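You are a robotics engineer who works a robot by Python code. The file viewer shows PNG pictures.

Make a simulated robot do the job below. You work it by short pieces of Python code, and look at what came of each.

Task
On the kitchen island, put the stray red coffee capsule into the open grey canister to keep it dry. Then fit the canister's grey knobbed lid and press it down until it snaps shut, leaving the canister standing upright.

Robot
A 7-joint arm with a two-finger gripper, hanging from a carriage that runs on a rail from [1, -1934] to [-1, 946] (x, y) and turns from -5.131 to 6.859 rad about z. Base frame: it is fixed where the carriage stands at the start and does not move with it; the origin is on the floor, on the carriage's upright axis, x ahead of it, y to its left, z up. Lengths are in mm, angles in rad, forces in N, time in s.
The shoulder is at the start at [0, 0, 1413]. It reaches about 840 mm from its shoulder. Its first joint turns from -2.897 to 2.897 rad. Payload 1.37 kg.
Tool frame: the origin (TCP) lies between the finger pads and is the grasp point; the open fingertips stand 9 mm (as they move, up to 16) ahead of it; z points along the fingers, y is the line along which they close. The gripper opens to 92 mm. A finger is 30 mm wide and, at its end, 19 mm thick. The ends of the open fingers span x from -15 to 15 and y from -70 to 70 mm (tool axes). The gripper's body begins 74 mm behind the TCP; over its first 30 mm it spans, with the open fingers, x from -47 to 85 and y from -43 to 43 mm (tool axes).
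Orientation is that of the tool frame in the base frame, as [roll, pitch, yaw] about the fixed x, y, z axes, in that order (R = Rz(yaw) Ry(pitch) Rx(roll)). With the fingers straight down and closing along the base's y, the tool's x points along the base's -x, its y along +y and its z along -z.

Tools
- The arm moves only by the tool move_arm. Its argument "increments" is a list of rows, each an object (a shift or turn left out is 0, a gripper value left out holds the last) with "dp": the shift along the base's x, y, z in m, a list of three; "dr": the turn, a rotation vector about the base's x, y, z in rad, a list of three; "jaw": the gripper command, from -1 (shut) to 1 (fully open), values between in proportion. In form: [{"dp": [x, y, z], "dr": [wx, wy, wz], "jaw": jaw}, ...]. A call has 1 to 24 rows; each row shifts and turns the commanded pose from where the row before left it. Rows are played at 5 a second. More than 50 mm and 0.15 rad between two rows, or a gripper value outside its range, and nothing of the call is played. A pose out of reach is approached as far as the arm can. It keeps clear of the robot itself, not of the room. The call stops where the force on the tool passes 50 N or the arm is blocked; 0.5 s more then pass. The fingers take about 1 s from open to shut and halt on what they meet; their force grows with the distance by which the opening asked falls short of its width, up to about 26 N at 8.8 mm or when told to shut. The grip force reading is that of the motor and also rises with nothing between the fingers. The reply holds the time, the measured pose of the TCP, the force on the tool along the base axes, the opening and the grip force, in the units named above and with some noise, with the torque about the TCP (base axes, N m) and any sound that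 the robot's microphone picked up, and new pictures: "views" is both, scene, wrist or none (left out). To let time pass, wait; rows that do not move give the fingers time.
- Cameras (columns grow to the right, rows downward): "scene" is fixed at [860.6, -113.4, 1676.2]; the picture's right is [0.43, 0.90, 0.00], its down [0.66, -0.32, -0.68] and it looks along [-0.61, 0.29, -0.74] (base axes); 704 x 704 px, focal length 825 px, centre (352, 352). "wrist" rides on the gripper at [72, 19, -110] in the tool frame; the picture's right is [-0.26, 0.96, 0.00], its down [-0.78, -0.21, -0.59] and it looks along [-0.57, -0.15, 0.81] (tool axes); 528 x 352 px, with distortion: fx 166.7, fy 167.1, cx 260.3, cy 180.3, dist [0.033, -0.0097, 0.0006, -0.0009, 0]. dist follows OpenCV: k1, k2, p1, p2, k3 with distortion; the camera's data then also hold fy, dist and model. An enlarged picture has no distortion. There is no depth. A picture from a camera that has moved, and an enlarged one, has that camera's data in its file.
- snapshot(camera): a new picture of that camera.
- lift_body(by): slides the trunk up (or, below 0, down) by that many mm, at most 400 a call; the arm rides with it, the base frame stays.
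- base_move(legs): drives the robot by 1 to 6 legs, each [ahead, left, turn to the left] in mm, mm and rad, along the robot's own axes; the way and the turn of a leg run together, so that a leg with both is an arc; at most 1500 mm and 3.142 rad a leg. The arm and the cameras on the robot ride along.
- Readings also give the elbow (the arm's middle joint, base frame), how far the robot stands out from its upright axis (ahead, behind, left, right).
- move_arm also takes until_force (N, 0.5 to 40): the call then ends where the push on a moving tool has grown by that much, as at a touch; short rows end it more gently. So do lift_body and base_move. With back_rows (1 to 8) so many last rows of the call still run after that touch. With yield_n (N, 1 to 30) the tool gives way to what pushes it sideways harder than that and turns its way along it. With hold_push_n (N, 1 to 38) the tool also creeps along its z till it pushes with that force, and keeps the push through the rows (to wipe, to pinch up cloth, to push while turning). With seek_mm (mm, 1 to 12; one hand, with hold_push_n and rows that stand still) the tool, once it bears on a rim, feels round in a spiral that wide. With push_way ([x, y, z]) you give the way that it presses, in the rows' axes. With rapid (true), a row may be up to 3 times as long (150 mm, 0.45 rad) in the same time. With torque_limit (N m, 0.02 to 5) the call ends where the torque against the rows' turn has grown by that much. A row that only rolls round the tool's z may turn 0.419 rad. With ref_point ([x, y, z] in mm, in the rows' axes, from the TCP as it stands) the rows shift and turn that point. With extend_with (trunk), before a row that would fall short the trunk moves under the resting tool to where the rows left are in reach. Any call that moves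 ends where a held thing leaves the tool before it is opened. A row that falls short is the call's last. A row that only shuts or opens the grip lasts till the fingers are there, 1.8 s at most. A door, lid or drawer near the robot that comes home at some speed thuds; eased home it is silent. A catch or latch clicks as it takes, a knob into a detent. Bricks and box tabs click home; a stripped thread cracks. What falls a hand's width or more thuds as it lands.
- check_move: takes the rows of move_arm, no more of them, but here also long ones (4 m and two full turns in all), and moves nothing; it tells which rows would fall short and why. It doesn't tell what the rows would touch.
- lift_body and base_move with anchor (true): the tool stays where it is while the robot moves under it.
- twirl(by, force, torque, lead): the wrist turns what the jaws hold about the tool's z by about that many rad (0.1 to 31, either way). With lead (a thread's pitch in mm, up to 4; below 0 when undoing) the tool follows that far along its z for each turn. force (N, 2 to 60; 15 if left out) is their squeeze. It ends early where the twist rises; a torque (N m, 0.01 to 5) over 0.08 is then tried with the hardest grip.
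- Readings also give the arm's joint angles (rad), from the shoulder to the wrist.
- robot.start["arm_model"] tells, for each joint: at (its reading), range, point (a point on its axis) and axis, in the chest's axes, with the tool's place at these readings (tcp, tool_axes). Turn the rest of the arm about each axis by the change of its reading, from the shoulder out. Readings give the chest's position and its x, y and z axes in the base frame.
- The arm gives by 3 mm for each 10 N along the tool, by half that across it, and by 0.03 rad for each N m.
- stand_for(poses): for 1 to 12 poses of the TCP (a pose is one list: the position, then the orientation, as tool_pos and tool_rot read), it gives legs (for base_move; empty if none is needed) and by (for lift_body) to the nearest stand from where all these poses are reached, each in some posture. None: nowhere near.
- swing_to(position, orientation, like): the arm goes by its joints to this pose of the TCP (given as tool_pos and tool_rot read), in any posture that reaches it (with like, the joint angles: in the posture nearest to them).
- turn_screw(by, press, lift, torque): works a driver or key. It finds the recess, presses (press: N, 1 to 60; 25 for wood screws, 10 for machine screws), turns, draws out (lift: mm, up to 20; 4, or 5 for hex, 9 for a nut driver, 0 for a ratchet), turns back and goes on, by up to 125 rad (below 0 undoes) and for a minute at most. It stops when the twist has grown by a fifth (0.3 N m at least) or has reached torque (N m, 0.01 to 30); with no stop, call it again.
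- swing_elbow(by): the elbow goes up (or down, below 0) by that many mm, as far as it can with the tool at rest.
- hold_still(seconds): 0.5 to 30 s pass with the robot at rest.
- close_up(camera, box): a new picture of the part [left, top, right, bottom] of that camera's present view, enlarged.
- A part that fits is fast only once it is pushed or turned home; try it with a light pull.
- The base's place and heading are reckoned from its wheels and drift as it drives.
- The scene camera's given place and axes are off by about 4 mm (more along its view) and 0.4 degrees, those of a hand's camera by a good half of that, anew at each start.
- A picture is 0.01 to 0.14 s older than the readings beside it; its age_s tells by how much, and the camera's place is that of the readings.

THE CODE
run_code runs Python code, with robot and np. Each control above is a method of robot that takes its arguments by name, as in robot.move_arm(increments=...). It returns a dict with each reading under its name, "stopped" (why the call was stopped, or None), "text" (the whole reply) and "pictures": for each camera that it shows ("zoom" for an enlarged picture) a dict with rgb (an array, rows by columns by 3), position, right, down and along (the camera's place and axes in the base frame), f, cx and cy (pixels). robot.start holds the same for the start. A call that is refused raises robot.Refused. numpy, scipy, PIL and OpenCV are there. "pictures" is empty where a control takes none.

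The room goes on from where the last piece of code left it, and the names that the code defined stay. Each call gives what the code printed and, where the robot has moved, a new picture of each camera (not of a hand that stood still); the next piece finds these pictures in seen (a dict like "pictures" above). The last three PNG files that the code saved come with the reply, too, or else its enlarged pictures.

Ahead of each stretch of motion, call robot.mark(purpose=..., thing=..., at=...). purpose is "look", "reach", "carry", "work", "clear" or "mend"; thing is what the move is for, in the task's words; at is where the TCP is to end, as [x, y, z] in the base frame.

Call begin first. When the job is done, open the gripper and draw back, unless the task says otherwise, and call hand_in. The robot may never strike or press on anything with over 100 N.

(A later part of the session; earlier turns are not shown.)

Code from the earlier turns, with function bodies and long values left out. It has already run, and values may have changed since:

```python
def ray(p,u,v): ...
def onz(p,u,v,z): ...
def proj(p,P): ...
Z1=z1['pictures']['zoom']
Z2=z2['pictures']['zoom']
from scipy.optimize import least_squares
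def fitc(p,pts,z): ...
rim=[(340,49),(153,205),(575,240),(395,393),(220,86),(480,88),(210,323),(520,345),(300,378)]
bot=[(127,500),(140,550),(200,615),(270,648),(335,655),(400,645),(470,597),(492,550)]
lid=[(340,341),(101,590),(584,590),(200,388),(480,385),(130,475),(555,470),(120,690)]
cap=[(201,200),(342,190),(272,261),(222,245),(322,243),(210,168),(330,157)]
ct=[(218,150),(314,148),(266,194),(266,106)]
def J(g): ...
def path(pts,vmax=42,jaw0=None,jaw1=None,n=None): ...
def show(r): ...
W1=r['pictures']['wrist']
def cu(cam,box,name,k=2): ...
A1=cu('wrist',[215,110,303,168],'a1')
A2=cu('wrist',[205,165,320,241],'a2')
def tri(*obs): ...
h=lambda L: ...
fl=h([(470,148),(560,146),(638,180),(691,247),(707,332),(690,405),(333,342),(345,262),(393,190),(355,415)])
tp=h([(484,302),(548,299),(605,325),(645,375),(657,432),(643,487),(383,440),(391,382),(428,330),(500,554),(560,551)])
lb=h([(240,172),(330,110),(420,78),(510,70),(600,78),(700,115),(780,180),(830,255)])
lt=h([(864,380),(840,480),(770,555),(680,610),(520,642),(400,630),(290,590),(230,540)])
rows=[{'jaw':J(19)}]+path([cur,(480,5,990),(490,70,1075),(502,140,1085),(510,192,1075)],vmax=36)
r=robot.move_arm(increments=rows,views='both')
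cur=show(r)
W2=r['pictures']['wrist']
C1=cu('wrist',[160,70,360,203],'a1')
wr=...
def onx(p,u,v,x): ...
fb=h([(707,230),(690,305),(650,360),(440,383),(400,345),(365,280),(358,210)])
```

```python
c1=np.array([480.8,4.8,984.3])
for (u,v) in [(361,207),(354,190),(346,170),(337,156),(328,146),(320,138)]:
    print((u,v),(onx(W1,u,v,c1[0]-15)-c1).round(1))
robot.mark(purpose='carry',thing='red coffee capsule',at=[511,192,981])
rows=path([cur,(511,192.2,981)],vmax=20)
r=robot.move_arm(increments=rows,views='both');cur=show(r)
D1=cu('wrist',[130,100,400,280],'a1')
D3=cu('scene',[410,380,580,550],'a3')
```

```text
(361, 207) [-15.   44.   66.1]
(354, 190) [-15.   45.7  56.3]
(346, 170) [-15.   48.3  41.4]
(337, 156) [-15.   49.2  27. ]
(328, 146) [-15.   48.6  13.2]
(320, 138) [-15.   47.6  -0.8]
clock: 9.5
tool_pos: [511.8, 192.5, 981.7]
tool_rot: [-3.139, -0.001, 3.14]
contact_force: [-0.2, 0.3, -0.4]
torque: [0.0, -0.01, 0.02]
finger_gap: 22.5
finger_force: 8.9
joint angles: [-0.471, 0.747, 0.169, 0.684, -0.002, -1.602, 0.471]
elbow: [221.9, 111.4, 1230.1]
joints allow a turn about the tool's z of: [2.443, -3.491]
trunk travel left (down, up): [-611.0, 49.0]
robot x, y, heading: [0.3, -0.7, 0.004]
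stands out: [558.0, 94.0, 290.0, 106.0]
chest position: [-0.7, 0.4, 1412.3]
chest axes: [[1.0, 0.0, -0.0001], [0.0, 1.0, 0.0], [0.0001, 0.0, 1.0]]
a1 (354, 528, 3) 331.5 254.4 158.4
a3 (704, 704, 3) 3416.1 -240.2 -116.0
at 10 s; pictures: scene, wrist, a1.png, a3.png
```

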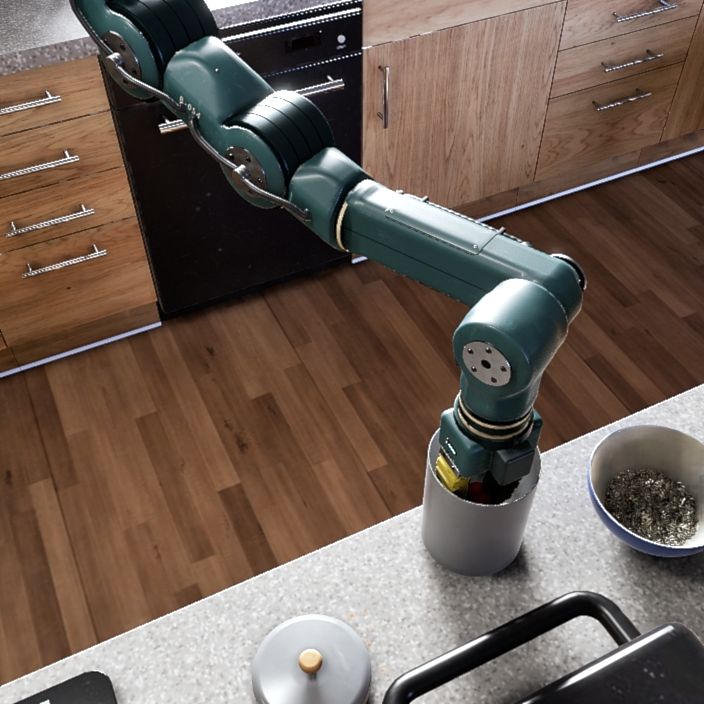

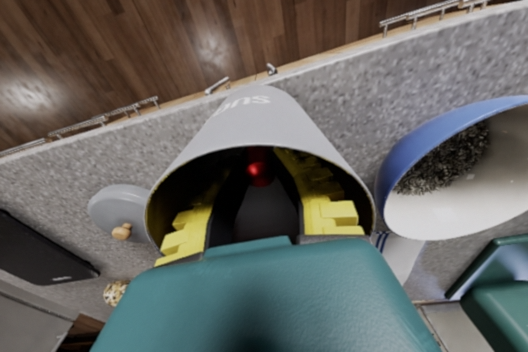

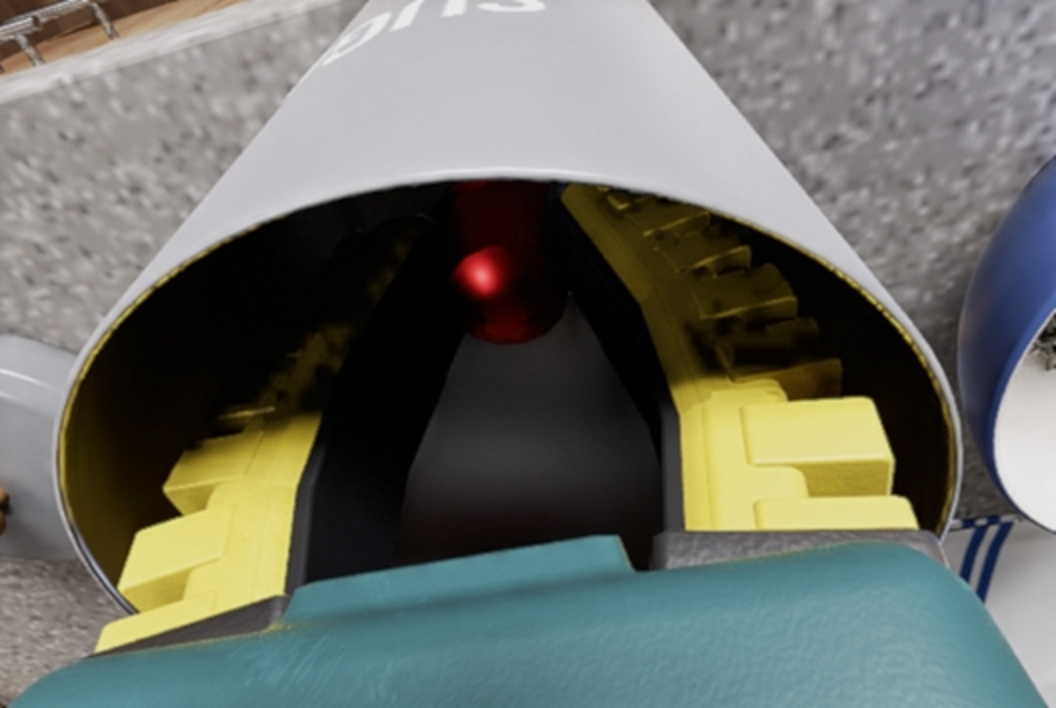

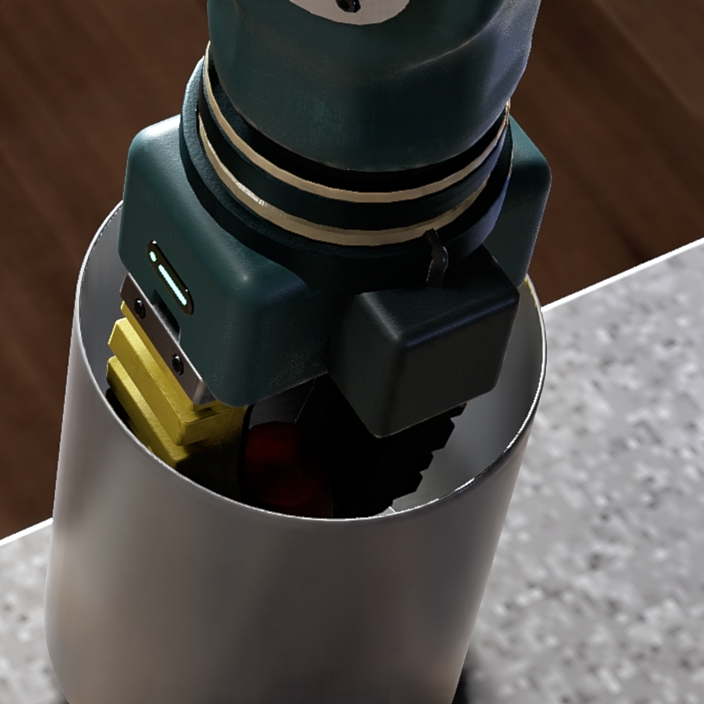

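```python
wr2=h([(530,169),(400,178),(300,203),(200,247),(120,310),(70,380),(54,450),(70,540),(650,180),(760,215),(850,270),(920,340),(958,410),(962,470),(950,525)])
for z in (1042,1044,1045,1046,1048): print(z,fitc(D1,wr2,z),fitc(C1,wr,z))
robot.mark(purpose='clear',thing='red coffee capsule',at=[511,192,1080])
rows=[{'jaw':J(36)},{'jaw':J(36)}]+path([(511,192.2,981),(511,192.2,1080)],vmax=28)
r=robot.move_arm(increments=rows,views='both');cur=show(r)
E1=cu('wrist',[160,70,360,203],'a1')
```

```text
1042 (array([514.6, 190.6,  54.8]), np.float64(0.35)) (array([512.6, 191.2,  54. ]), np.float64(0.3))
1044 (array([511.7, 191.4,  52.6]), np.float64(0.34)) (array([511.6, 191.5,  53.2]), np.float64(0.29))
1045 (array([510.2, 191.8,  51.5]), np.float64(0.33)) (array([511.1, 191.6,  52.8]), np.float64(0.29))
1046 (array([508.8, 192.2,  50.4]), np.float64(0.33)) (array([510.6, 191.8,  52.5]), np.float64(0.29))
1048 (array([505.8, 193. ,  48.3]), np.float64(0.31)) (array([509.5, 192.1,  51.7]), np.float64(0.29))
clock: 11.7
tool_pos: [511.4, 193.3, 1079.6]
tool_rot: [-3.139, 0.003, 3.14]
contact_force: [0.0, 1.4, -0.4]
torque: [0.0, 0.06, -0.03]
finger_gap: 36.2
finger_force: 2.8
joint angles: [-0.471, 0.709, 0.347, 0.826, -0.002, -1.88, 0.469]
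elbow: [228.2, 117.5, 1247.9]
joints allow a turn about the tool's z of: [2.443, -3.491]
trunk travel left (down, up): [-611.0, 49.0]
robot x, y, heading: [0.3, -0.7, 0.004]
stands out: [558.0, 94.0, 293.0, 106.0]
chest position: [-0.6, 0.4, 1412.3]
chest axes: [[1.0, 0.0, 0.0], [0.0, 1.0, 0.0], [0.0, 0.0, 1.0]]
a1 (354, 528, 3) 445.0 264.4 292.0
at 12 s; pictures: scene, wrist, a1.png
```

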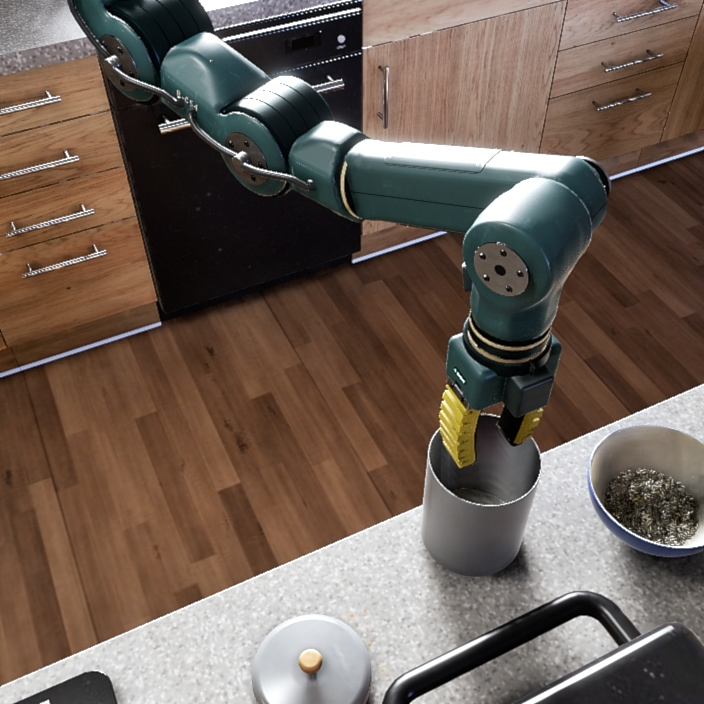

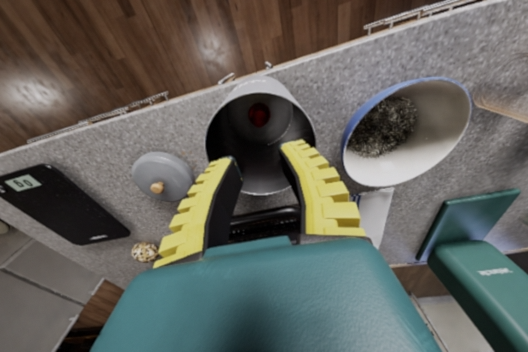

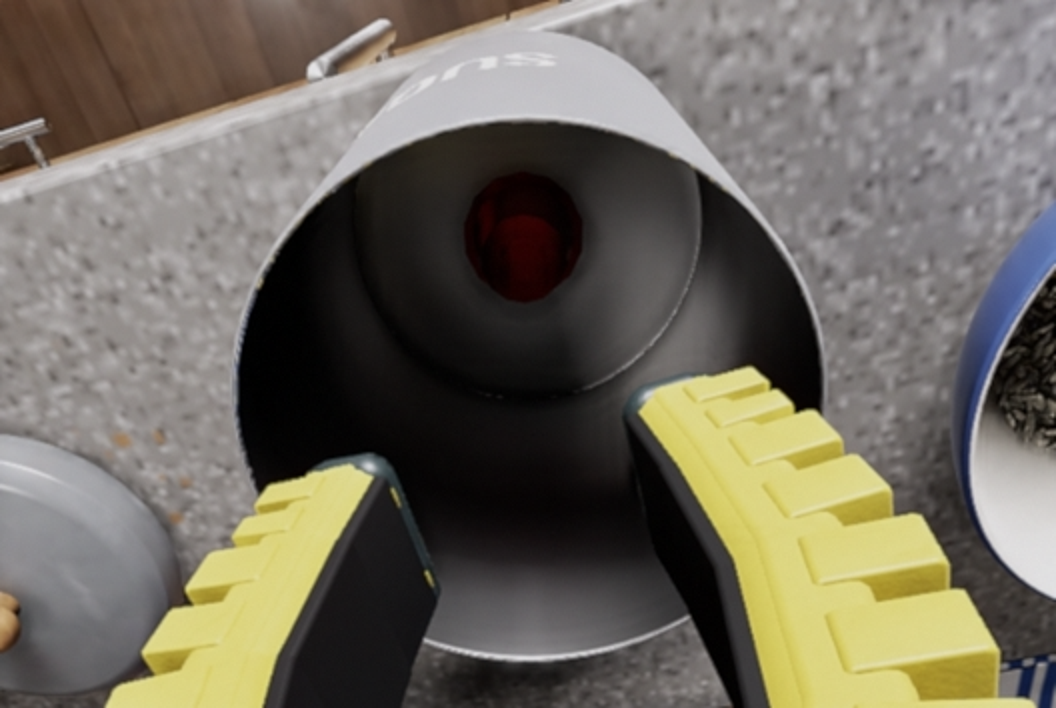

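```python
wr3=h([(530,117),(420,138),(330,190),(262,270),(234,380),(245,460),(640,138),(730,190),(795,265),(827,380),(550,662),(460,652),(650,640)])
print(fitc(E1,wr3,1043.5),fitc(C1,wr,1043.5),fitc(D1,wr2,1043.5))
print('stem base',onx(A2,256,221.5,574.2),'bulb low',onx(A2,256,237.5,571.5))
rows=path([cur,(535,90,1087),(579.5,-21,1087)],vmax=40,jaw0=36,jaw1=48)
c=robot.check_move(increments=rows)['text'];print(c)
if 'short' not in c or 'no row' in c.lower():
    robot.mark(purpose='reach',thing="canister's grey knobbed lid",at=[579.5,-21,950])
    r=robot.move_arm(increments=rows,views='both');cur=show(r)
    F1=cu('wrist',[205,75,320,151],'a1')
    F3=cu('scene',[245,600,375,704],'a3')
```

```text
(array([513.5, 191.9,  53.6]), np.float64(0.56)) (array([511.9, 191.4,  53.4]), np.float64(0.3)) (array([512.4, 191.2,  53.2]), np.float64(0.34))
stem base [574.2        -20.02928567 938.54111685] bulb low [571.5        -19.32728249 947.27403933]
every row is in reach
clock: 13.8
tool_pos: [579.2, -22.0, 1089.2]
tool_rot: [3.139, 0.0, -3.141]
contact_force: [0.3, 0.6, -1.0]
torque: [-0.02, -0.04, 0.0]
finger_gap: 49.2
finger_force: 2.4
joint angles: [-0.066, 0.946, 0.216, 0.597, 0.002, -1.759, 0.066]
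elbow: [284.7, 19.3, 1292.9]
joints allow a turn about the tool's z of: [2.793, -2.967]
trunk travel left (down, up): [-611.0, 49.0]
robot x, y, heading: [0.3, -0.7, 0.004]
stands out: [626.0, 94.0, 125.0, 106.0]
chest position: [-0.6, 0.4, 1412.3]
chest axes: [[1.0, 0.0, 0.0], [0.0, 1.0, 0.0], [0.0, 0.0, 1.0]]
a1 (354, 528, 3) 768.8 253.5 483.8
a3 (704, 704, 3) 4467.2 579.4 -1202.2
at 14 s; pictures: scene, wrist, a1.png, a3.png
```

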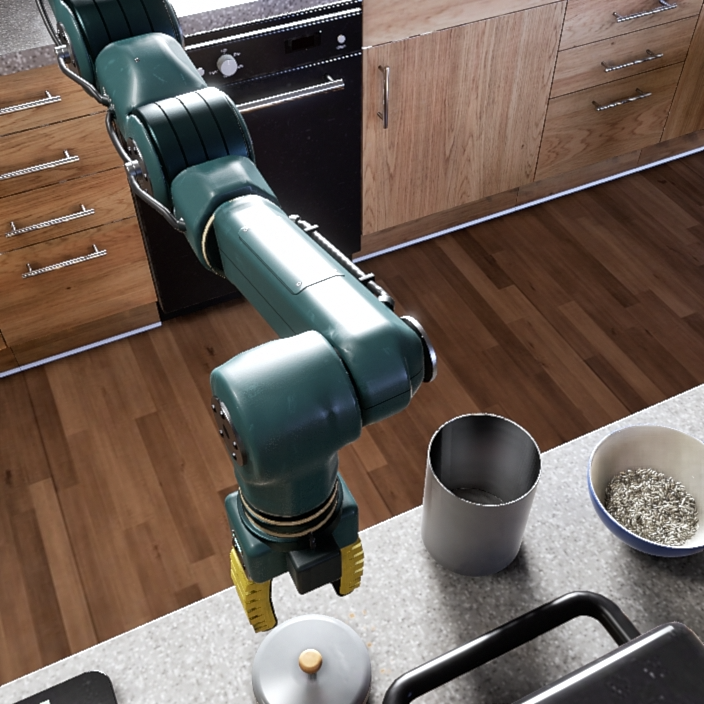

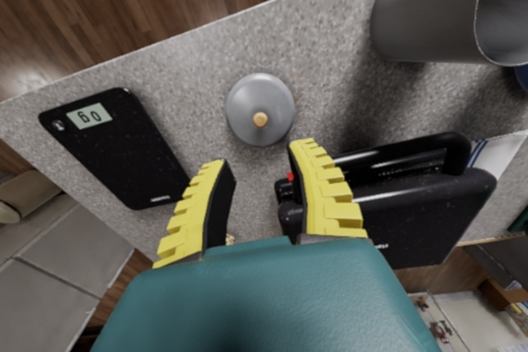

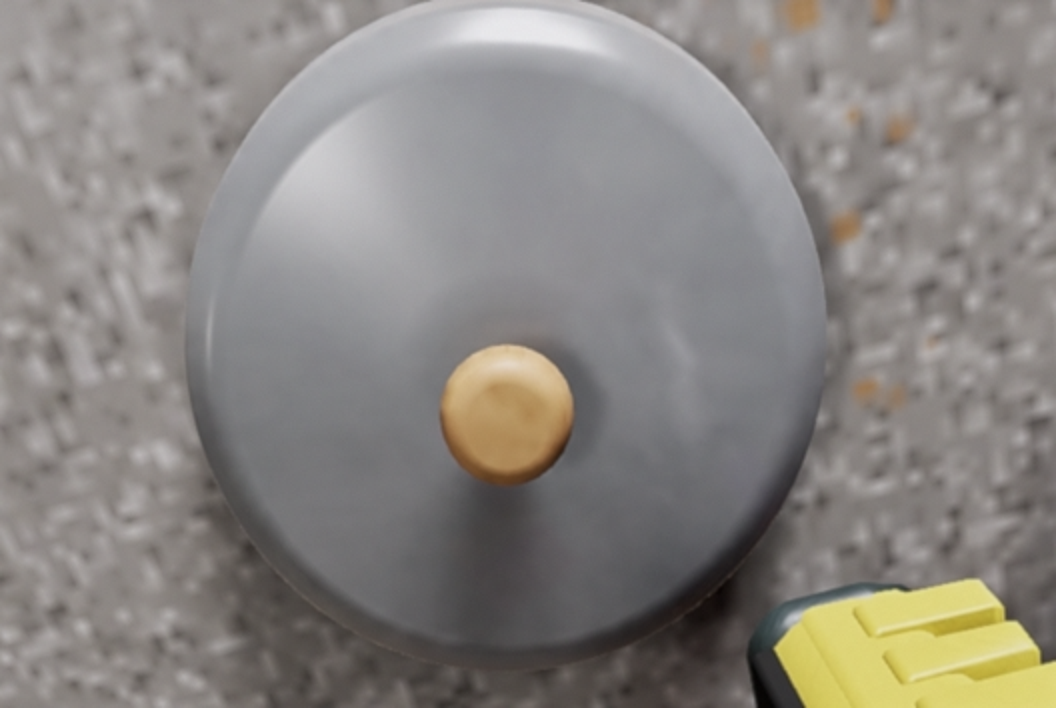

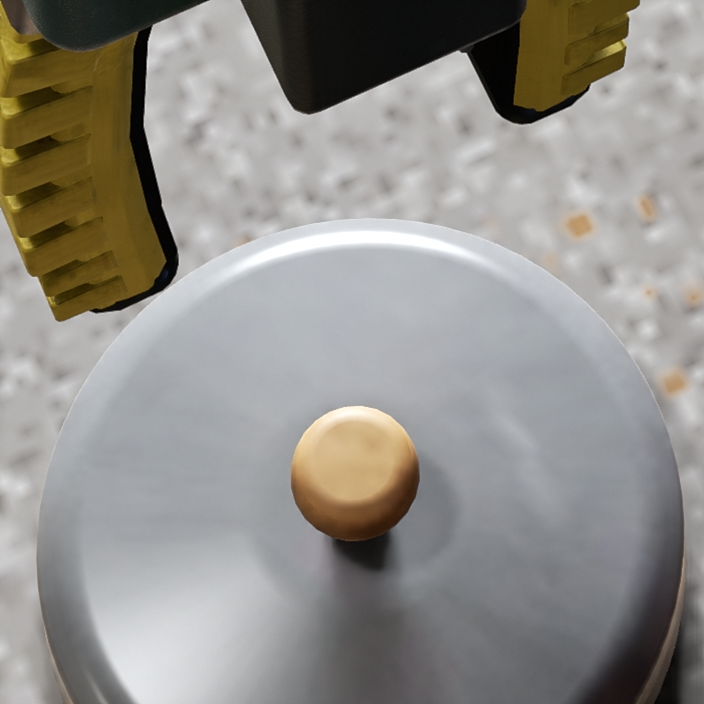

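```python
print(tri((A2,513/2,536/2),(F1,507/2,415/2)),tri((A2,513/2,536/2),(F1,507/2,415/2),(Z1,338,531)))
print('crumbs',tri((A2,840/2,85/2),(F1,801/2,12/2)),tri((A2,884/2,254/2),(F1,846/2,227/2)))
print(onz(F1,507/2,415/2,951))
c0=np.array([510.0,191.6,1074.2])
for (u,v) in h([(640,386),(605,393),(590,402),(400,446),(425,455)]): print((onx(C1,u,v,c0[0]-14)-c0).round(1))
```

```text
(array([576.7, -20.7, 953.7]), [0.12, 0.12]) (array([578.8, -20.4, 951.2]), [1.0, 1.49, 1.8])
crumbs (array([539.7,  37.3, 915.7]), [0.13, 0.13]) (array([572.3,  39.6, 915.9]), [0.06, 0.06])
[577.44821357 -21.05805266 951.        ]
[-14.   21.  -15.7]
[-14.   15.5 -16.3]
[-14.   13.1 -14.4]
[-14.  -17.8 -15.7]
[-14.  -13.1 -10.3]
at 14 s; pictures: none, as the robot has not moved
```

```python
robot.mark(purpose='reach',thing="canister's grey knobbed lid",at=[579,-21.5,954])
r=robot.lift_body(by=-134.5);cur=show(r)
G1=cu('wrist',[170,90,350,210],'a1')
G3=cu('scene',[245,590,375,704],'a3')
```

```text
clock: 16.0
tool_pos: [579.2, -22.1, 954.9]
tool_rot: [3.141, 0.0, -3.141]
contact_force: [0.2, -0.2, 0.4]
torque: [-0.01, 0.01, 0.03]
finger_gap: 49.2
finger_force: 1.9
joint angles: [-0.068, 0.949, 0.202, 0.613, 0.0, -1.765, 0.066]
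elbow: [282.6, 20.0, 1155.1]
trunk travel left (down, up): [-477.0, 183.0]
robot x, y, heading: [0.3, -0.7, 0.004]
stands out: [626.0, 94.0, 125.0, 106.0]
chest position: [-0.2, -0.0, 1277.5]
chest axes: [[1.0, 0.0, 0.0], [0.0, 1.0, 0.0], [0.0, 0.0, 1.0]]
a1 (354, 528, 3) 493.6 264.4 265.6
a3 (704, 704, 3) 4467.2 579.4 -1202.2
at 16 s; pictures: scene, wrist, a1.png, a3.png
```

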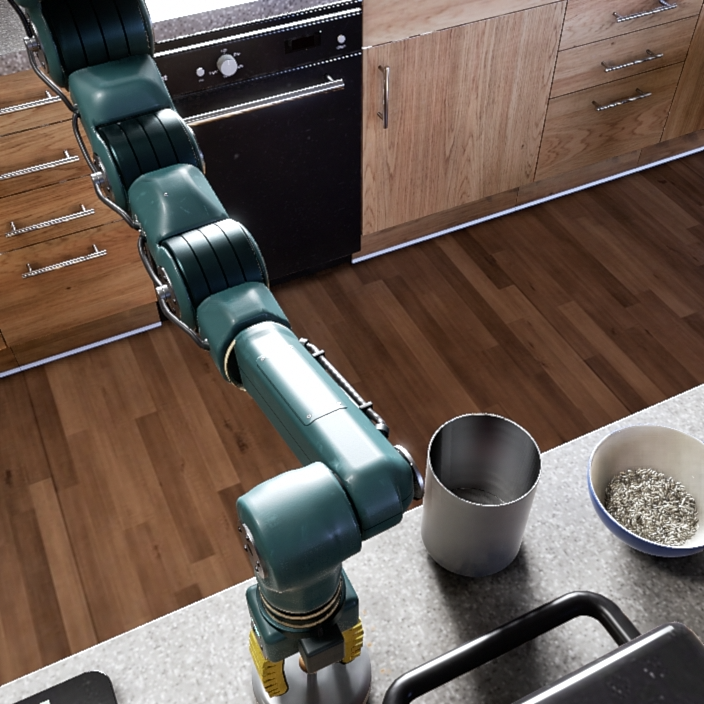

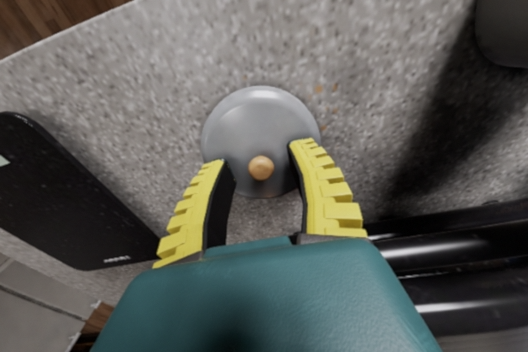

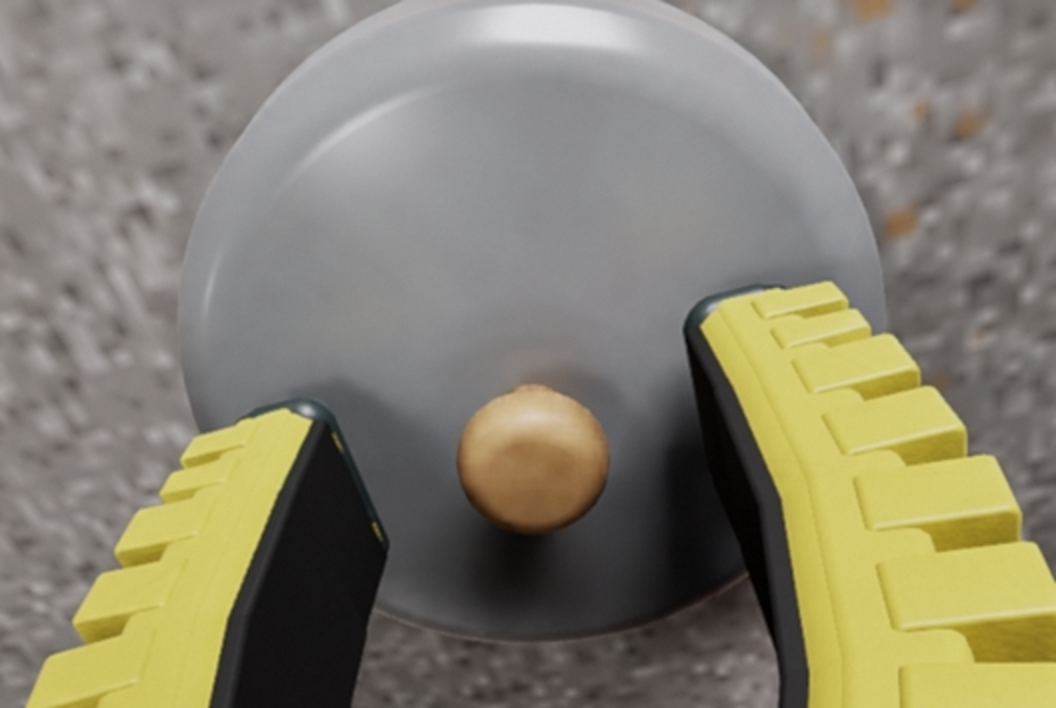

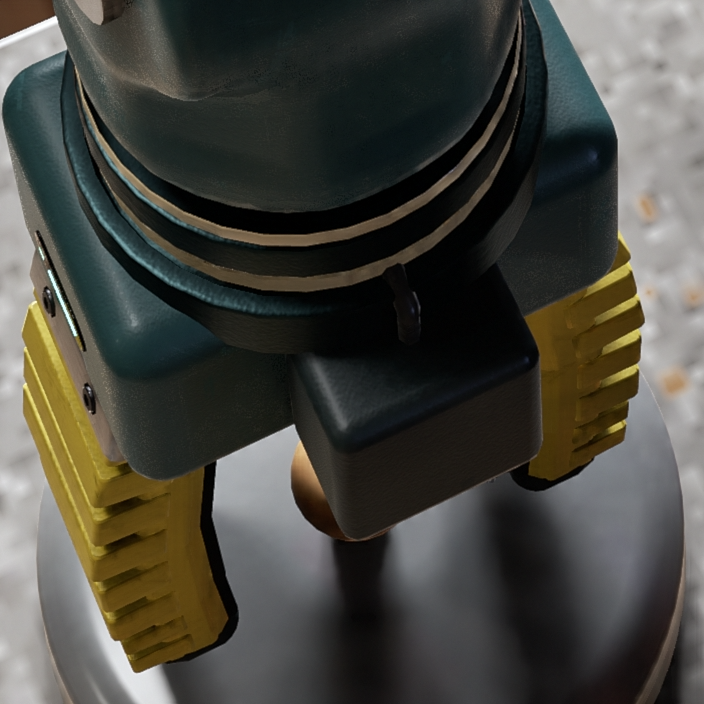

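```python
print(tri((G1,533/2,461/2),(F1,507/2,415/2)),tri((G1,533/2,461/2),(A2,513/2,536/2)),tri((G1,533/2,461/2),(Z1,338,531)))
print(onz(G1,533/2,461/2,951))
G2=cu('wrist',[165,80,355,207],'a1')
```

```text
(array([578.6, -21.6, 946.6]), [0.19, 0.19]) (array([571.9, -19.7, 957.8]), [0.33, 0.33]) (array([578.2, -20.1, 948. ]), [1.55, 1.55])
[575.93461979 -21.06018696 951.        ]
a1 (354, 528, 3) 468.0 264.2 278.8
at 16 s; pictures: a1.png
```

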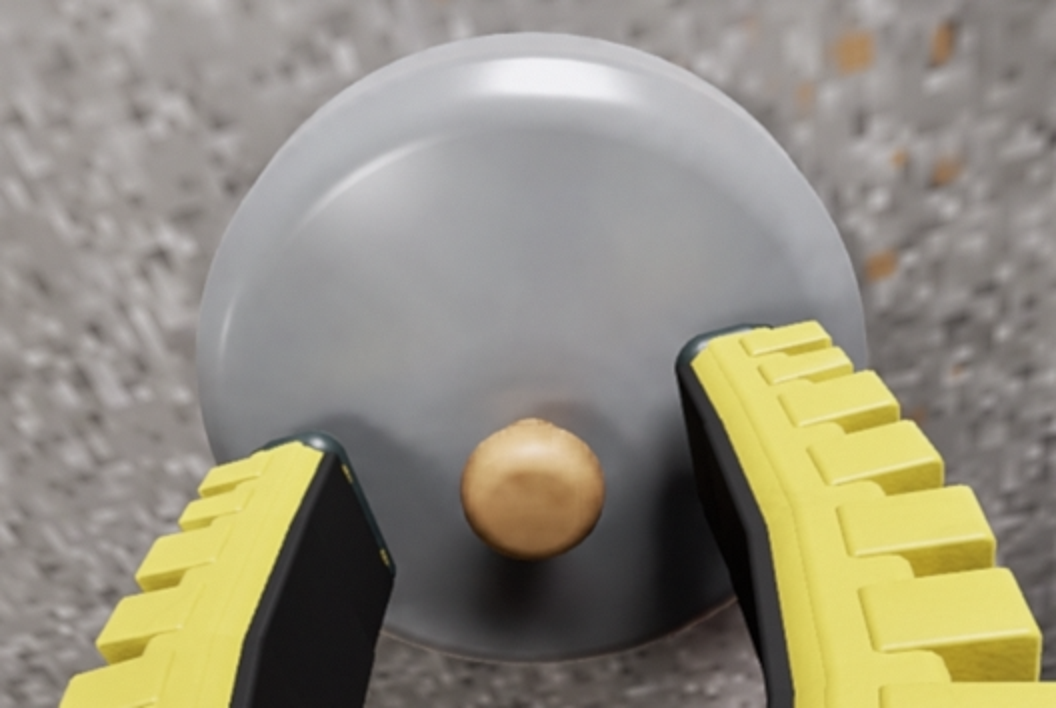

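```python
from scipy.spatial.transform import Rotation as Rot
def adj(p,q):
    M=np.stack([p['right'],p['down'],p['along']],1)
    M2=M@Rot.from_rotvec(q[3:6]).as_matrix()
    d={k:v for k,v in p.items() if k!='rgb'}
    d.update(position=np.array(p['position'])+M@q[:3],right=M2[:,0],down=M2[:,1],along=M2[:,2]);return d
cams={'Z1':(Z1,None),'Z2':(Z2,None),'A1':(A1,0),'A2':(A2,0),'C1':(C1,1),'D1':(D1,2),'E1':(E1,3),'F1':(F1,4),'G1':(G1,5),'G2':(G2,5)}
pts={'c1':[('Z1',505,346),('A2',420,42.5),('F1',400.5,6),('G2',853/2,51/2),('C1',123/2,450/2),('E1',121/2,439/2)],
     'c2':[('Z1',576,464),('A2',442,127),('F1',423,113.5),('G2',881/2,265/2),('C1',175/2,528/2),('E1',174/2,517/2)],
     'c3':[('Z1',558,397),('F1',855/2,116/2),('G2',899/2,158/2)],
     'c4':[('Z1',591,399),('F1',898/2,129/2),('G2',944/2,171/2)],
     'k':[('Z1',338,531),('A2',256.5,268),('F1',253.5,207.5),('G2',533/2,491/2)]}
init={'c1':[541,38,912],'c2':[574,41,912],'c3':[557,44,912],'c4':[561,51,912],'k':[579,-21,949]}
lbG=h([(540,31),(440,45),(350,86),(280,146),(640,47),(730,95)])
circ={'rim':([('Z2',rim),('C1',wr),('D1',wr2),('E1',wr3)],[512,191,1043,53]),
      'fl':([('Z1',cap),('A1',fl)],[481,3,912,18]),
      'ct':([('Z1',ct),('A1',tp)],[481,3,936,12])}
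NP=6
def unpack(x):
    sc=x[:6];wc=x[6:12];pp=x[12:12+6*NP].reshape(NP,6);i=12+6*NP
    P={};C={}
    for k in pts: P[k]=x[i:i+3];i+=3
    for k in circ: C[k]=x[i:i+4];i+=4
    cm={k:adj(p,sc if j is None else wc+pp[j]) for k,(p,j) in cams.items()}
    return sc,wc,pp,P,C,cm
def res(x):
    sc,wc,pp,P,C,cm=unpack(x)
    R=list(sc/np.array([3,3,5,.005,.005,.005]))+list(wc/np.array([1.7,1.7,2.5,.003,.003,.003]))+list((pp/np.array([.3,.3,.3,.0015,.0015,.0015])).ravel())
    for k,ob in pts.items():
        for c,u,v in ob:
            o,d=ray(cm[c],u,v);e=P[k]-o;R+=list((e-d*(e@d))/0.3)
    for k,(ob,_) in circ.items():
        for c,L in ob:
            for u,v in L: R.append((np.linalg.norm(onz(cm[c],u,v,C[k][2])[:2]-C[k][:2])-C[k][3])/0.4)
    return np.array(R)
x0=np.r_[np.zeros(12+6*NP),np.concatenate([init[k] for k in pts]),np.concatenate([circ[k][1] for k in circ])]
sol=least_squares(res,x0,x_scale='jac');sc,wc,pp,P,C,cm=unpack(sol.x)
np.set_printoptions(suppress=True,precision=4)
print(sol.cost,sc,wc);print(pp);print(P);print(C)
zt=P['c1'][2]-0.7
print('lid bottom',fitc(cm['A2'],lb,zt),fitc(cm['G2'],lbG,zt),'can bottom',fitc(cm['Z2'],bot,zt))
print('stem base',onx(cm['A2'],256,221.5,P['k'][0]-5.8),onx(cm['G2'],266,209,P['k'][0]-5.8))
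for z in (922,926,930): print(z,fitc(cm['Z1'],lid,z),fitc(cm['A2'],lt,z))
```

```text
41.08786135198811 [ 1.3431  0.4775 -4.5141  0.003  -0.0023  0.0117] [-0.3076 -0.6224 -0.1707  0.0026 -0.0004 -0.0016]
[[-0.1256 -0.6594  0.1484  0.0038 -0.0008  0.0002]
 [ 0.228   0.3359  0.2363 -0.0015 -0.001  -0.0003]
 [ 0.1482  0.1531 -0.6396 -0.0005  0.0006  0.0001]
 [-0.3907 -0.3869  0.2939  0.001   0.0006 -0.0009]
 [-0.0249  0.1016  0.0532 -0.0008 -0.0003 -0.    ]
 [ 0.1555  0.4362 -0.0948 -0.0013  0.0008  0.0006]]
{'c1': array([538.7786,  37.4255, 911.6999]), 'c2': array([572.0982,  39.7033, 911.6555]), 'c3': array([555.7059,  43.4201, 911.4007]), 'c4': array([559.5589,  50.2024, 911.1729]), 'k': array([576.7998, -21.5007, 949.4789])}
{'rim': array([ 510.801 ,  191.522 , 1044.5656,   52.7342]), 'fl': array([477.8629,   2.5535, 912.9603,  17.7855]), 'ct': array([477.6459,   2.7379, 936.1054,  11.7789])}
lid bottom (array([576.2, -21.8,  53.4]), np.float64(0.44)) (array([578.9, -21.8,  56.6]), np.float64(0.15)) can bottom (array([509.9, 191.7,  53.3]), np.float64(0.66))
stem base [570.9998 -19.8324 937.7531] [570.9998 -19.8529 937.498 ]
922 (array([574.7, -21.7,  54.9]), np.float64(0.85)) (array([582.3, -23.4,  56. ]), np.float64(0.74))
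926 (array([576.2, -22.2,  54.6]), np.float64(0.84)) (array([578.3, -22.4,  54.7]), np.float64(0.72))
930 (array([577.8, -22.7,  54.3]), np.float64(0.84)) (array([574.4, -21.3,  53.5]), np.float64(0.71))
at 16 s; pictures: none, as the robot has not moved
```

```python
robot.mark(purpose='reach',thing="canister's grey knobbed lid",at=[577,-21.6,953.4])
r=robot.move_arm(increments=[{'dp':[-0.0022,0.0005,-0.0015],'jaw':J(34)},{'jaw':-1},{}],views='both');cur=show(r)
H1=cu('wrist',[165,80,355,207],'a1');RH=r
H3=cu('scene',[245,590,375,704],'a3')
```

```text
clock: 17.0
tool_pos: [576.6, -20.2, 951.4]
tool_rot: [3.141, 0.001, -3.141]
contact_force: [-1.5, 0.0, 1.7]
mean force: [-0.38, 0.09, 1.38]
torque: [-0.03, -0.02, 0.0]
finger_gap: 16.1
finger_force: 27.2
joint angles: [-0.07, 0.925, 0.216, 0.632, 0.0, -1.772, 0.07]
elbow: [281.3, 13.9, 1152.3]
joints allow a turn about the tool's z of: [2.793, -2.967]
trunk travel left (down, up): [-477.0, 183.0]
robot x, y, heading: [0.3, -0.7, 0.004]
stands out: [623.0, 94.0, 125.0, 106.0]
chest position: [-0.2, -0.0, 1277.5]
chest axes: [[1.0, 0.0, 0.0], [0.0, 1.0, 0.0], [0.0, 0.0, 1.0]]
a1 (354, 528, 3) 468.0 264.2 278.8
a3 (704, 704, 3) 4467.2 579.4 -1202.2
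at 17 s; pictures: scene, wrist, a1.png, a3.png
```

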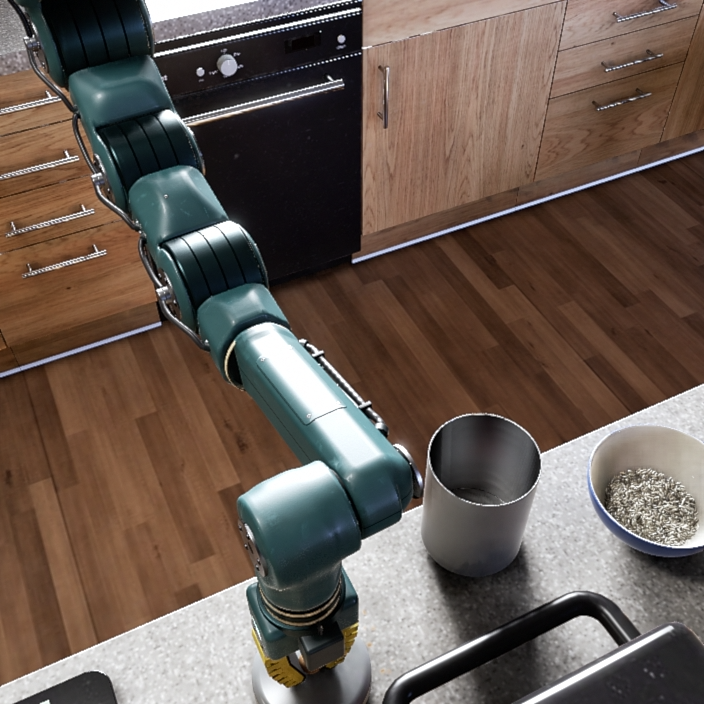

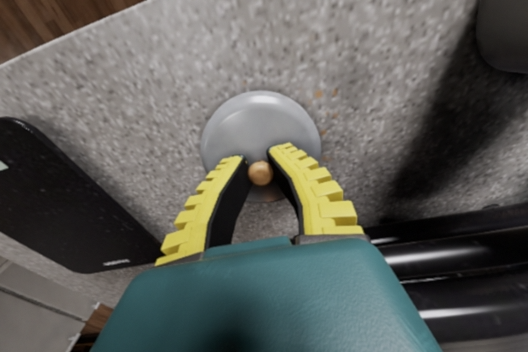

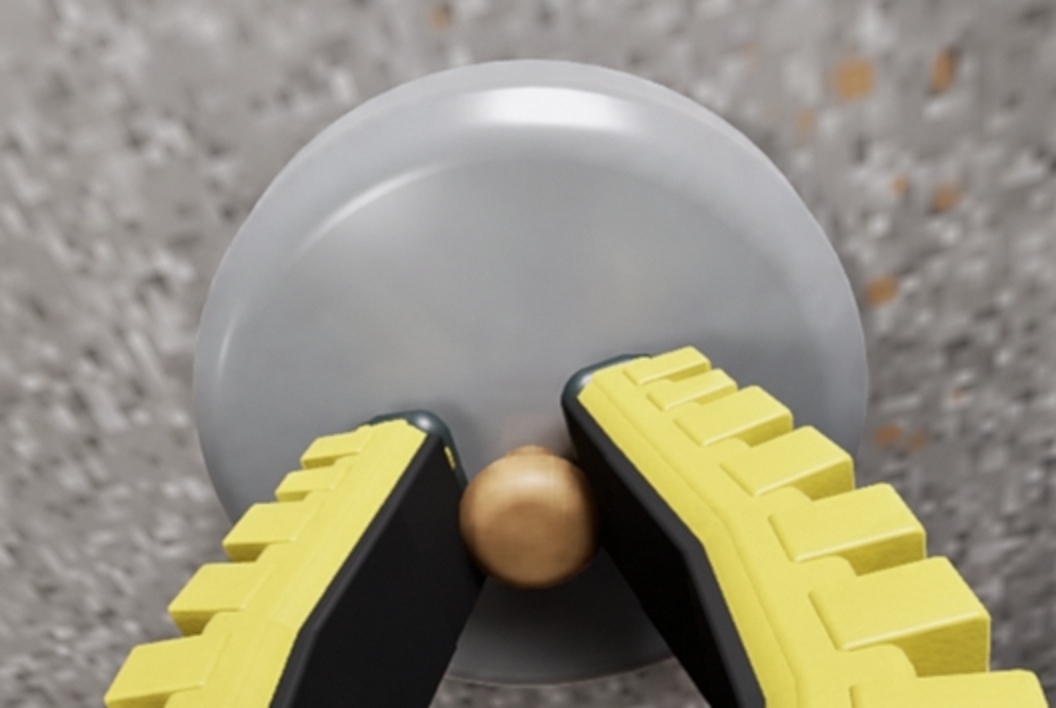

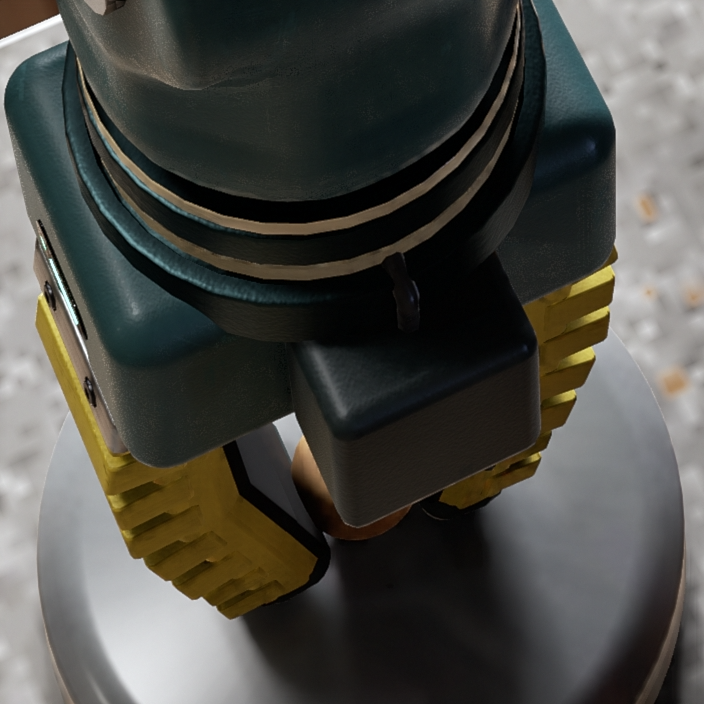

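```python
robot.mark(purpose='carry',thing="canister's grey knobbed lid",at=[511,192.3,1094])
r=robot.lift_body(by=158);cur=show(r)
if r['stopped'] is None and r['finger_gap']>12:
    rows=path([cur,(535,110,1109),(511,192.3,1095)],vmax=36)
    r=robot.move_arm(increments=rows,views='both');cur=show(r);RI=r
    I1=cu('wrist',[165,80,355,207],'a1')
    I3=cu('scene',[410,380,580,550],'a3')
```

```text
clock: 19.3
tool_pos: [577.8, -20.7, 1091.9]
tool_rot: [3.141, 0.005, 3.141]
contact_force: [0.4, -0.3, -0.5]
torque: [0.0, 0.02, 0.0]
finger_gap: 0.1
finger_force: 16.8
joint angles: [-0.07, 0.925, 0.234, 0.63, 0.0, -1.787, 0.068]
elbow: [278.9, 19.9, 1285.4]
trunk travel left (down, up): [-611.0, 49.0]
robot x, y, heading: [0.3, -0.7, 0.004]
stands out: [624.0, 94.0, 125.0, 106.0]
chest position: [-0.6, -0.7, 1410.6]
chest axes: [[1.0, 0.0, 0.0002], [0.0, 1.0, 0.0], [-0.0002, 0.0, 1.0]]
stopped: the held thing left the tool; the commanded pose is now the measured one
at 19 s; pictures: scene, wrist
```

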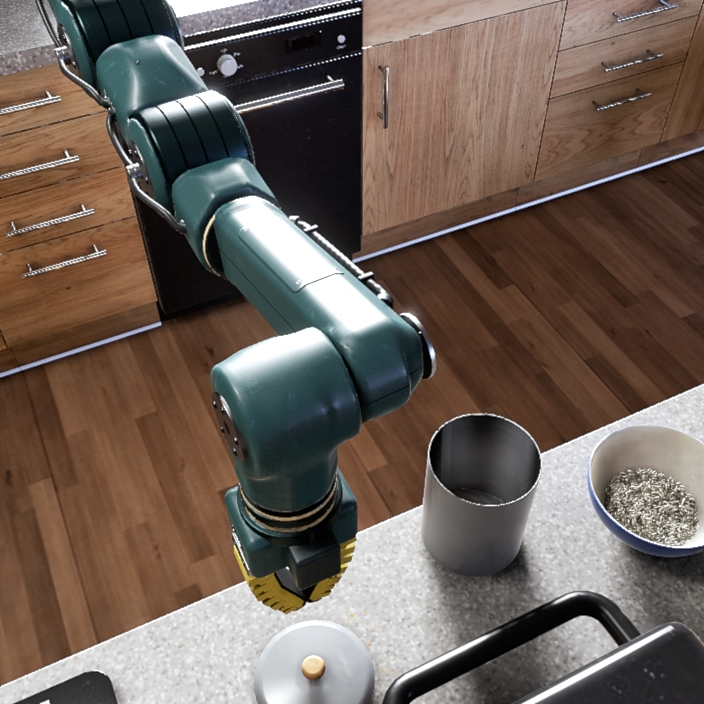

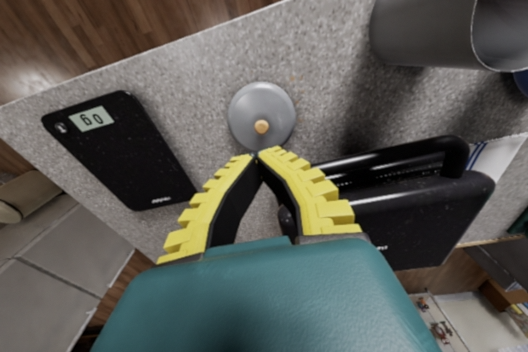

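```python
K1=cu('wrist',[200,78,324,160],'a1')
K3=cu('scene',[245,574,375,704],'a3')
K2=cu('wrist',[150,135,370,282],'a2')
ch=np.array(RH['tool_pos'])
for (u,v) in h([(562,398),(578,372),(630,355),(578,400),(703,545),(695,347),(452,440),(425,411),(428,432),(297,637),(312,438)]):
    print((u,v),(onx(adj(H1,wc),u,v,ch[0]-15)-ch).round(1))
```

```text
a1 (354, 528, 3) 712.9 256.5 436.2
a3 (704, 704, 3) 4467.2 579.4 -1202.2
a2 (354, 528, 3) 405.4 264.1 109.9
(281.0, 199.0) [-15.    8.3  -5.3]
(289.0, 186.0) [-15.   10.8 -12.2]
(315.0, 177.5) [-15.   18.5 -13.6]
(289.0, 200.0) [-15.   10.5  -3.6]
(351.5, 272.5) [-15.   21.7  34.7]
(347.5, 173.5) [-15.   27.5 -11. ]
(226.0, 220.0) [-15.   -7.3  -0.8]
(212.5, 205.5) [-15.  -12.2 -11.9]
(214.0, 216.0) [-15.  -11.1  -4.9]
(148.5, 318.5) [-15.  -22.1  35.6]
(156.0, 219.0) [-15.  -30.1 -12.2]
at 19 s; pictures: a1.png, a3.png, a2.png
```

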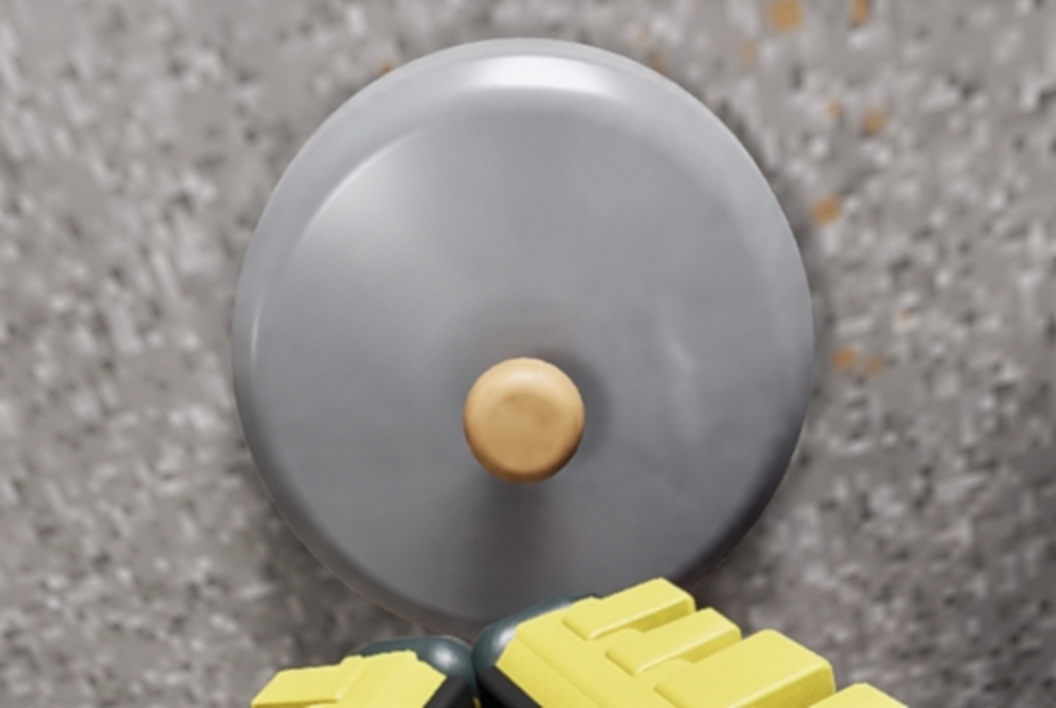

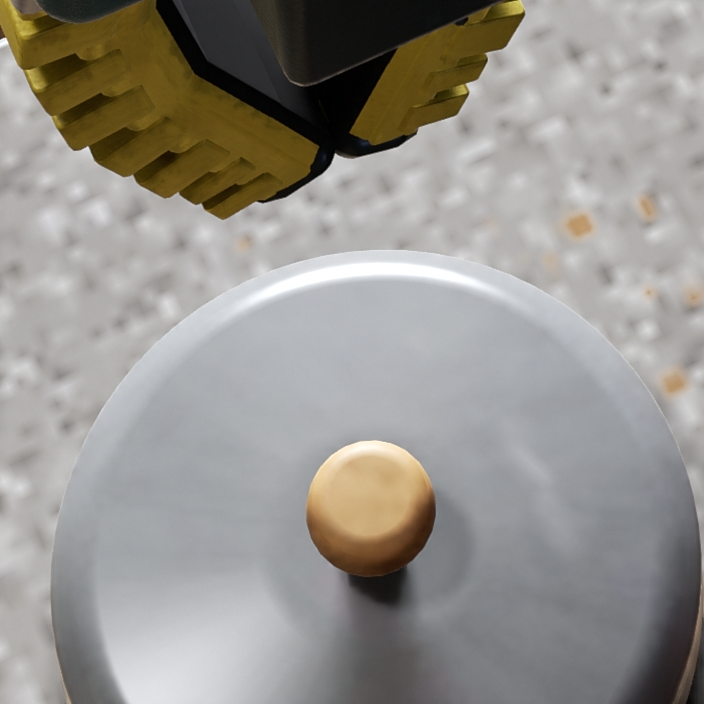

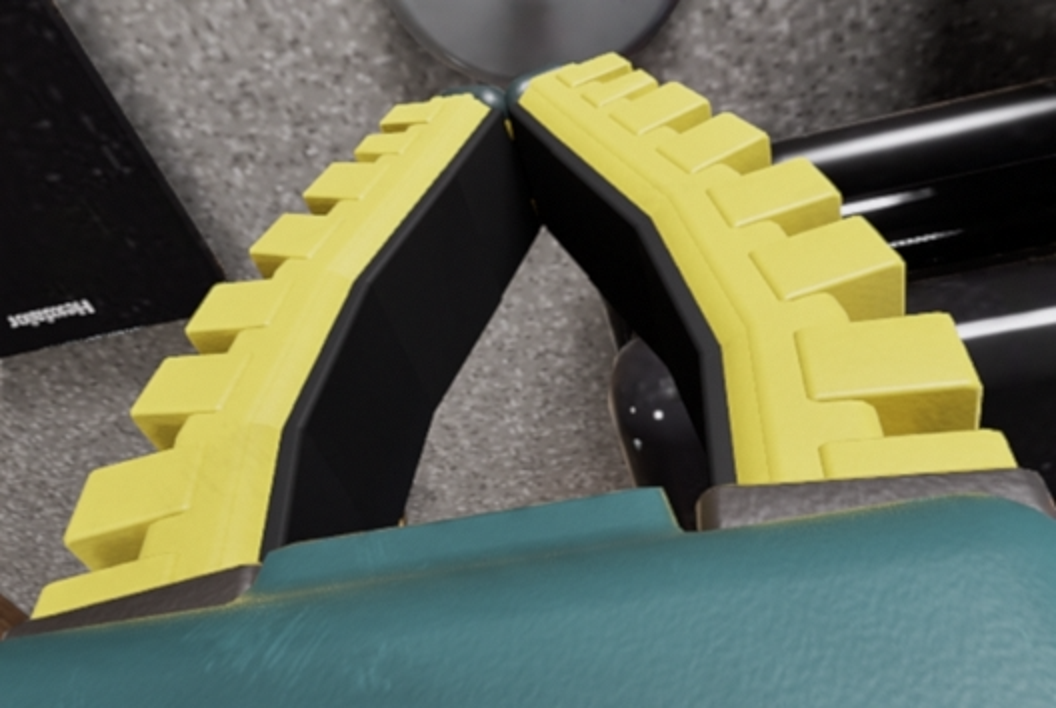

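```python
kz=P['k'][2]
a=onz(adj(F3,sc),355,473,kz);b=onz(adj(K3,sc),371,508,kz);print(a,b,b-a,onz(adj(K1,wc),524/2,420/2,kz))
k2=P['k']+(b-a);print(k2)
d=(k2-cur)/1000
for dz in (0,-0.005,-0.01,-0.02,-0.03):
    print(dz,robot.check_move(increments=[{'dp':[d[0],d[1],dz]}])['text'])
```

```text
[576.9756 -21.9232 949.4789] [583.4589 -21.9506 949.4789] [ 6.4834 -0.0274  0.    ] [587.661  -22.6243 949.4789]
[583.2832 -21.5281 949.4789]
0 every row is in reach
-0.005 every row is in reach
-0.01 every row is in reach
-0.02 every row is in reach
-0.03 every row is in reach
at 19 s; pictures: scene, wrist
```

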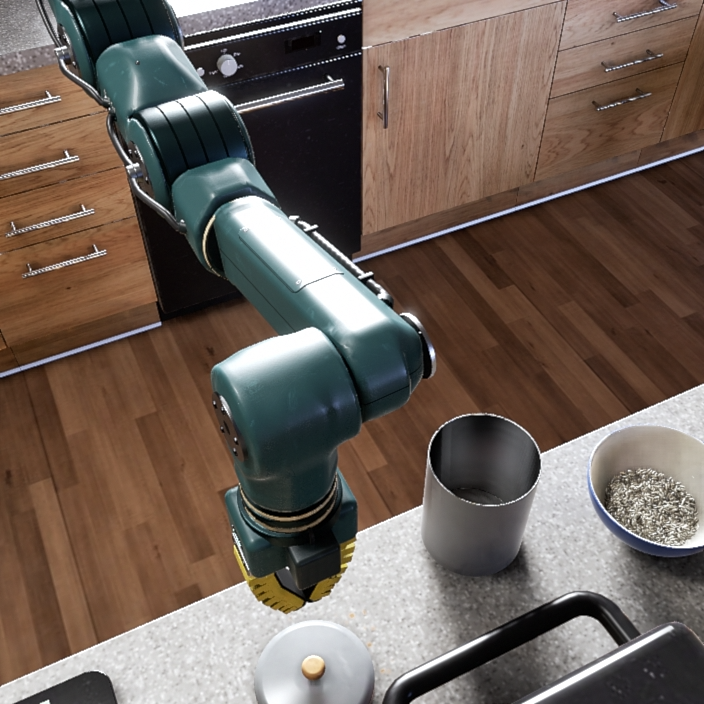

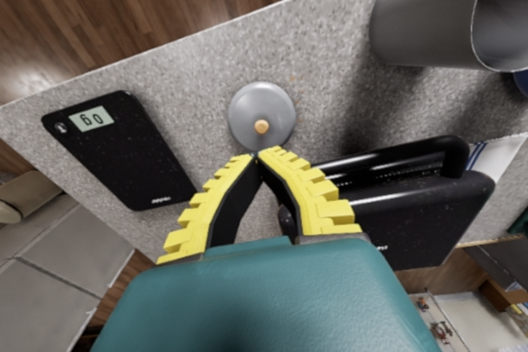

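```python
for nm,p,L in (('K1',K1,[(786,14),(827,210),(836,110),(876,122)]),('H1',H1,[(853,78),(882,290),(900,186),(945,198)]),('G2',G2,[(853,51),(881,265),(899,158),(944,171)]),('F1',F1,[(801,12),(846,227),(855,116),(898,129)])):
    print(nm,p['position'],p['along'],[ (onz(adj(p,wc),u/2,v/2,P[k][2])-P[k]).round(1)[:2] for k,(u,v) in zip(('c1','c2','c3','c4'),L)])
for i in range(3):
    q=robot.snapshot(camera='wrist');p=q['pictures']['wrist'];print(p['position'],p['along'],q.get('tool_pos'),q.get('tool_rot'))
K4=cu('wrist',[200,78,324,160],'a1')
```

```text
K1 [ 505.2   -1.8 1204.2] [ 0.5721 -0.1551 -0.8054] [array([ 3.7, -0. ]), array([4.2, 0.3]), array([4.2, 0.5]), array([4.3, 0.6])]
H1 [ 505.3   -1.1 1063.3] [ 0.5689 -0.1538 -0.8079] [array([0.9, 0.7]), array([1. , 1.1]), array([1.3, 0.9]), array([1.2, 0.9])]
G2 [ 506.9   -3.  1065. ] [ 0.5689 -0.1539 -0.8079] [array([-0.6, -0.4]), array([-0.9, -0.3]), array([-0.7, -0.4]), array([-0.7, -0.4])]
F1 [ 507.5   -2.5 1199.2] [ 0.5679 -0.1529 -0.8088] [array([-0.2, -0.1]), array([-0.4,  0.3]), array([-0.3,  0.3]), array([-0.3,  0.2])]
[ 505.2   -1.8 1204.2] [ 0.5721 -0.1551 -0.8054] None None
[ 505.2   -1.8 1204.2] [ 0.5721 -0.1551 -0.8054] None None
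[ 505.2   -1.8 1204.2] [ 0.5721 -0.1551 -0.8054] None None
a1 (354, 528, 3) 712.9 256.5 436.2
at 19 s; pictures: a1.png
```

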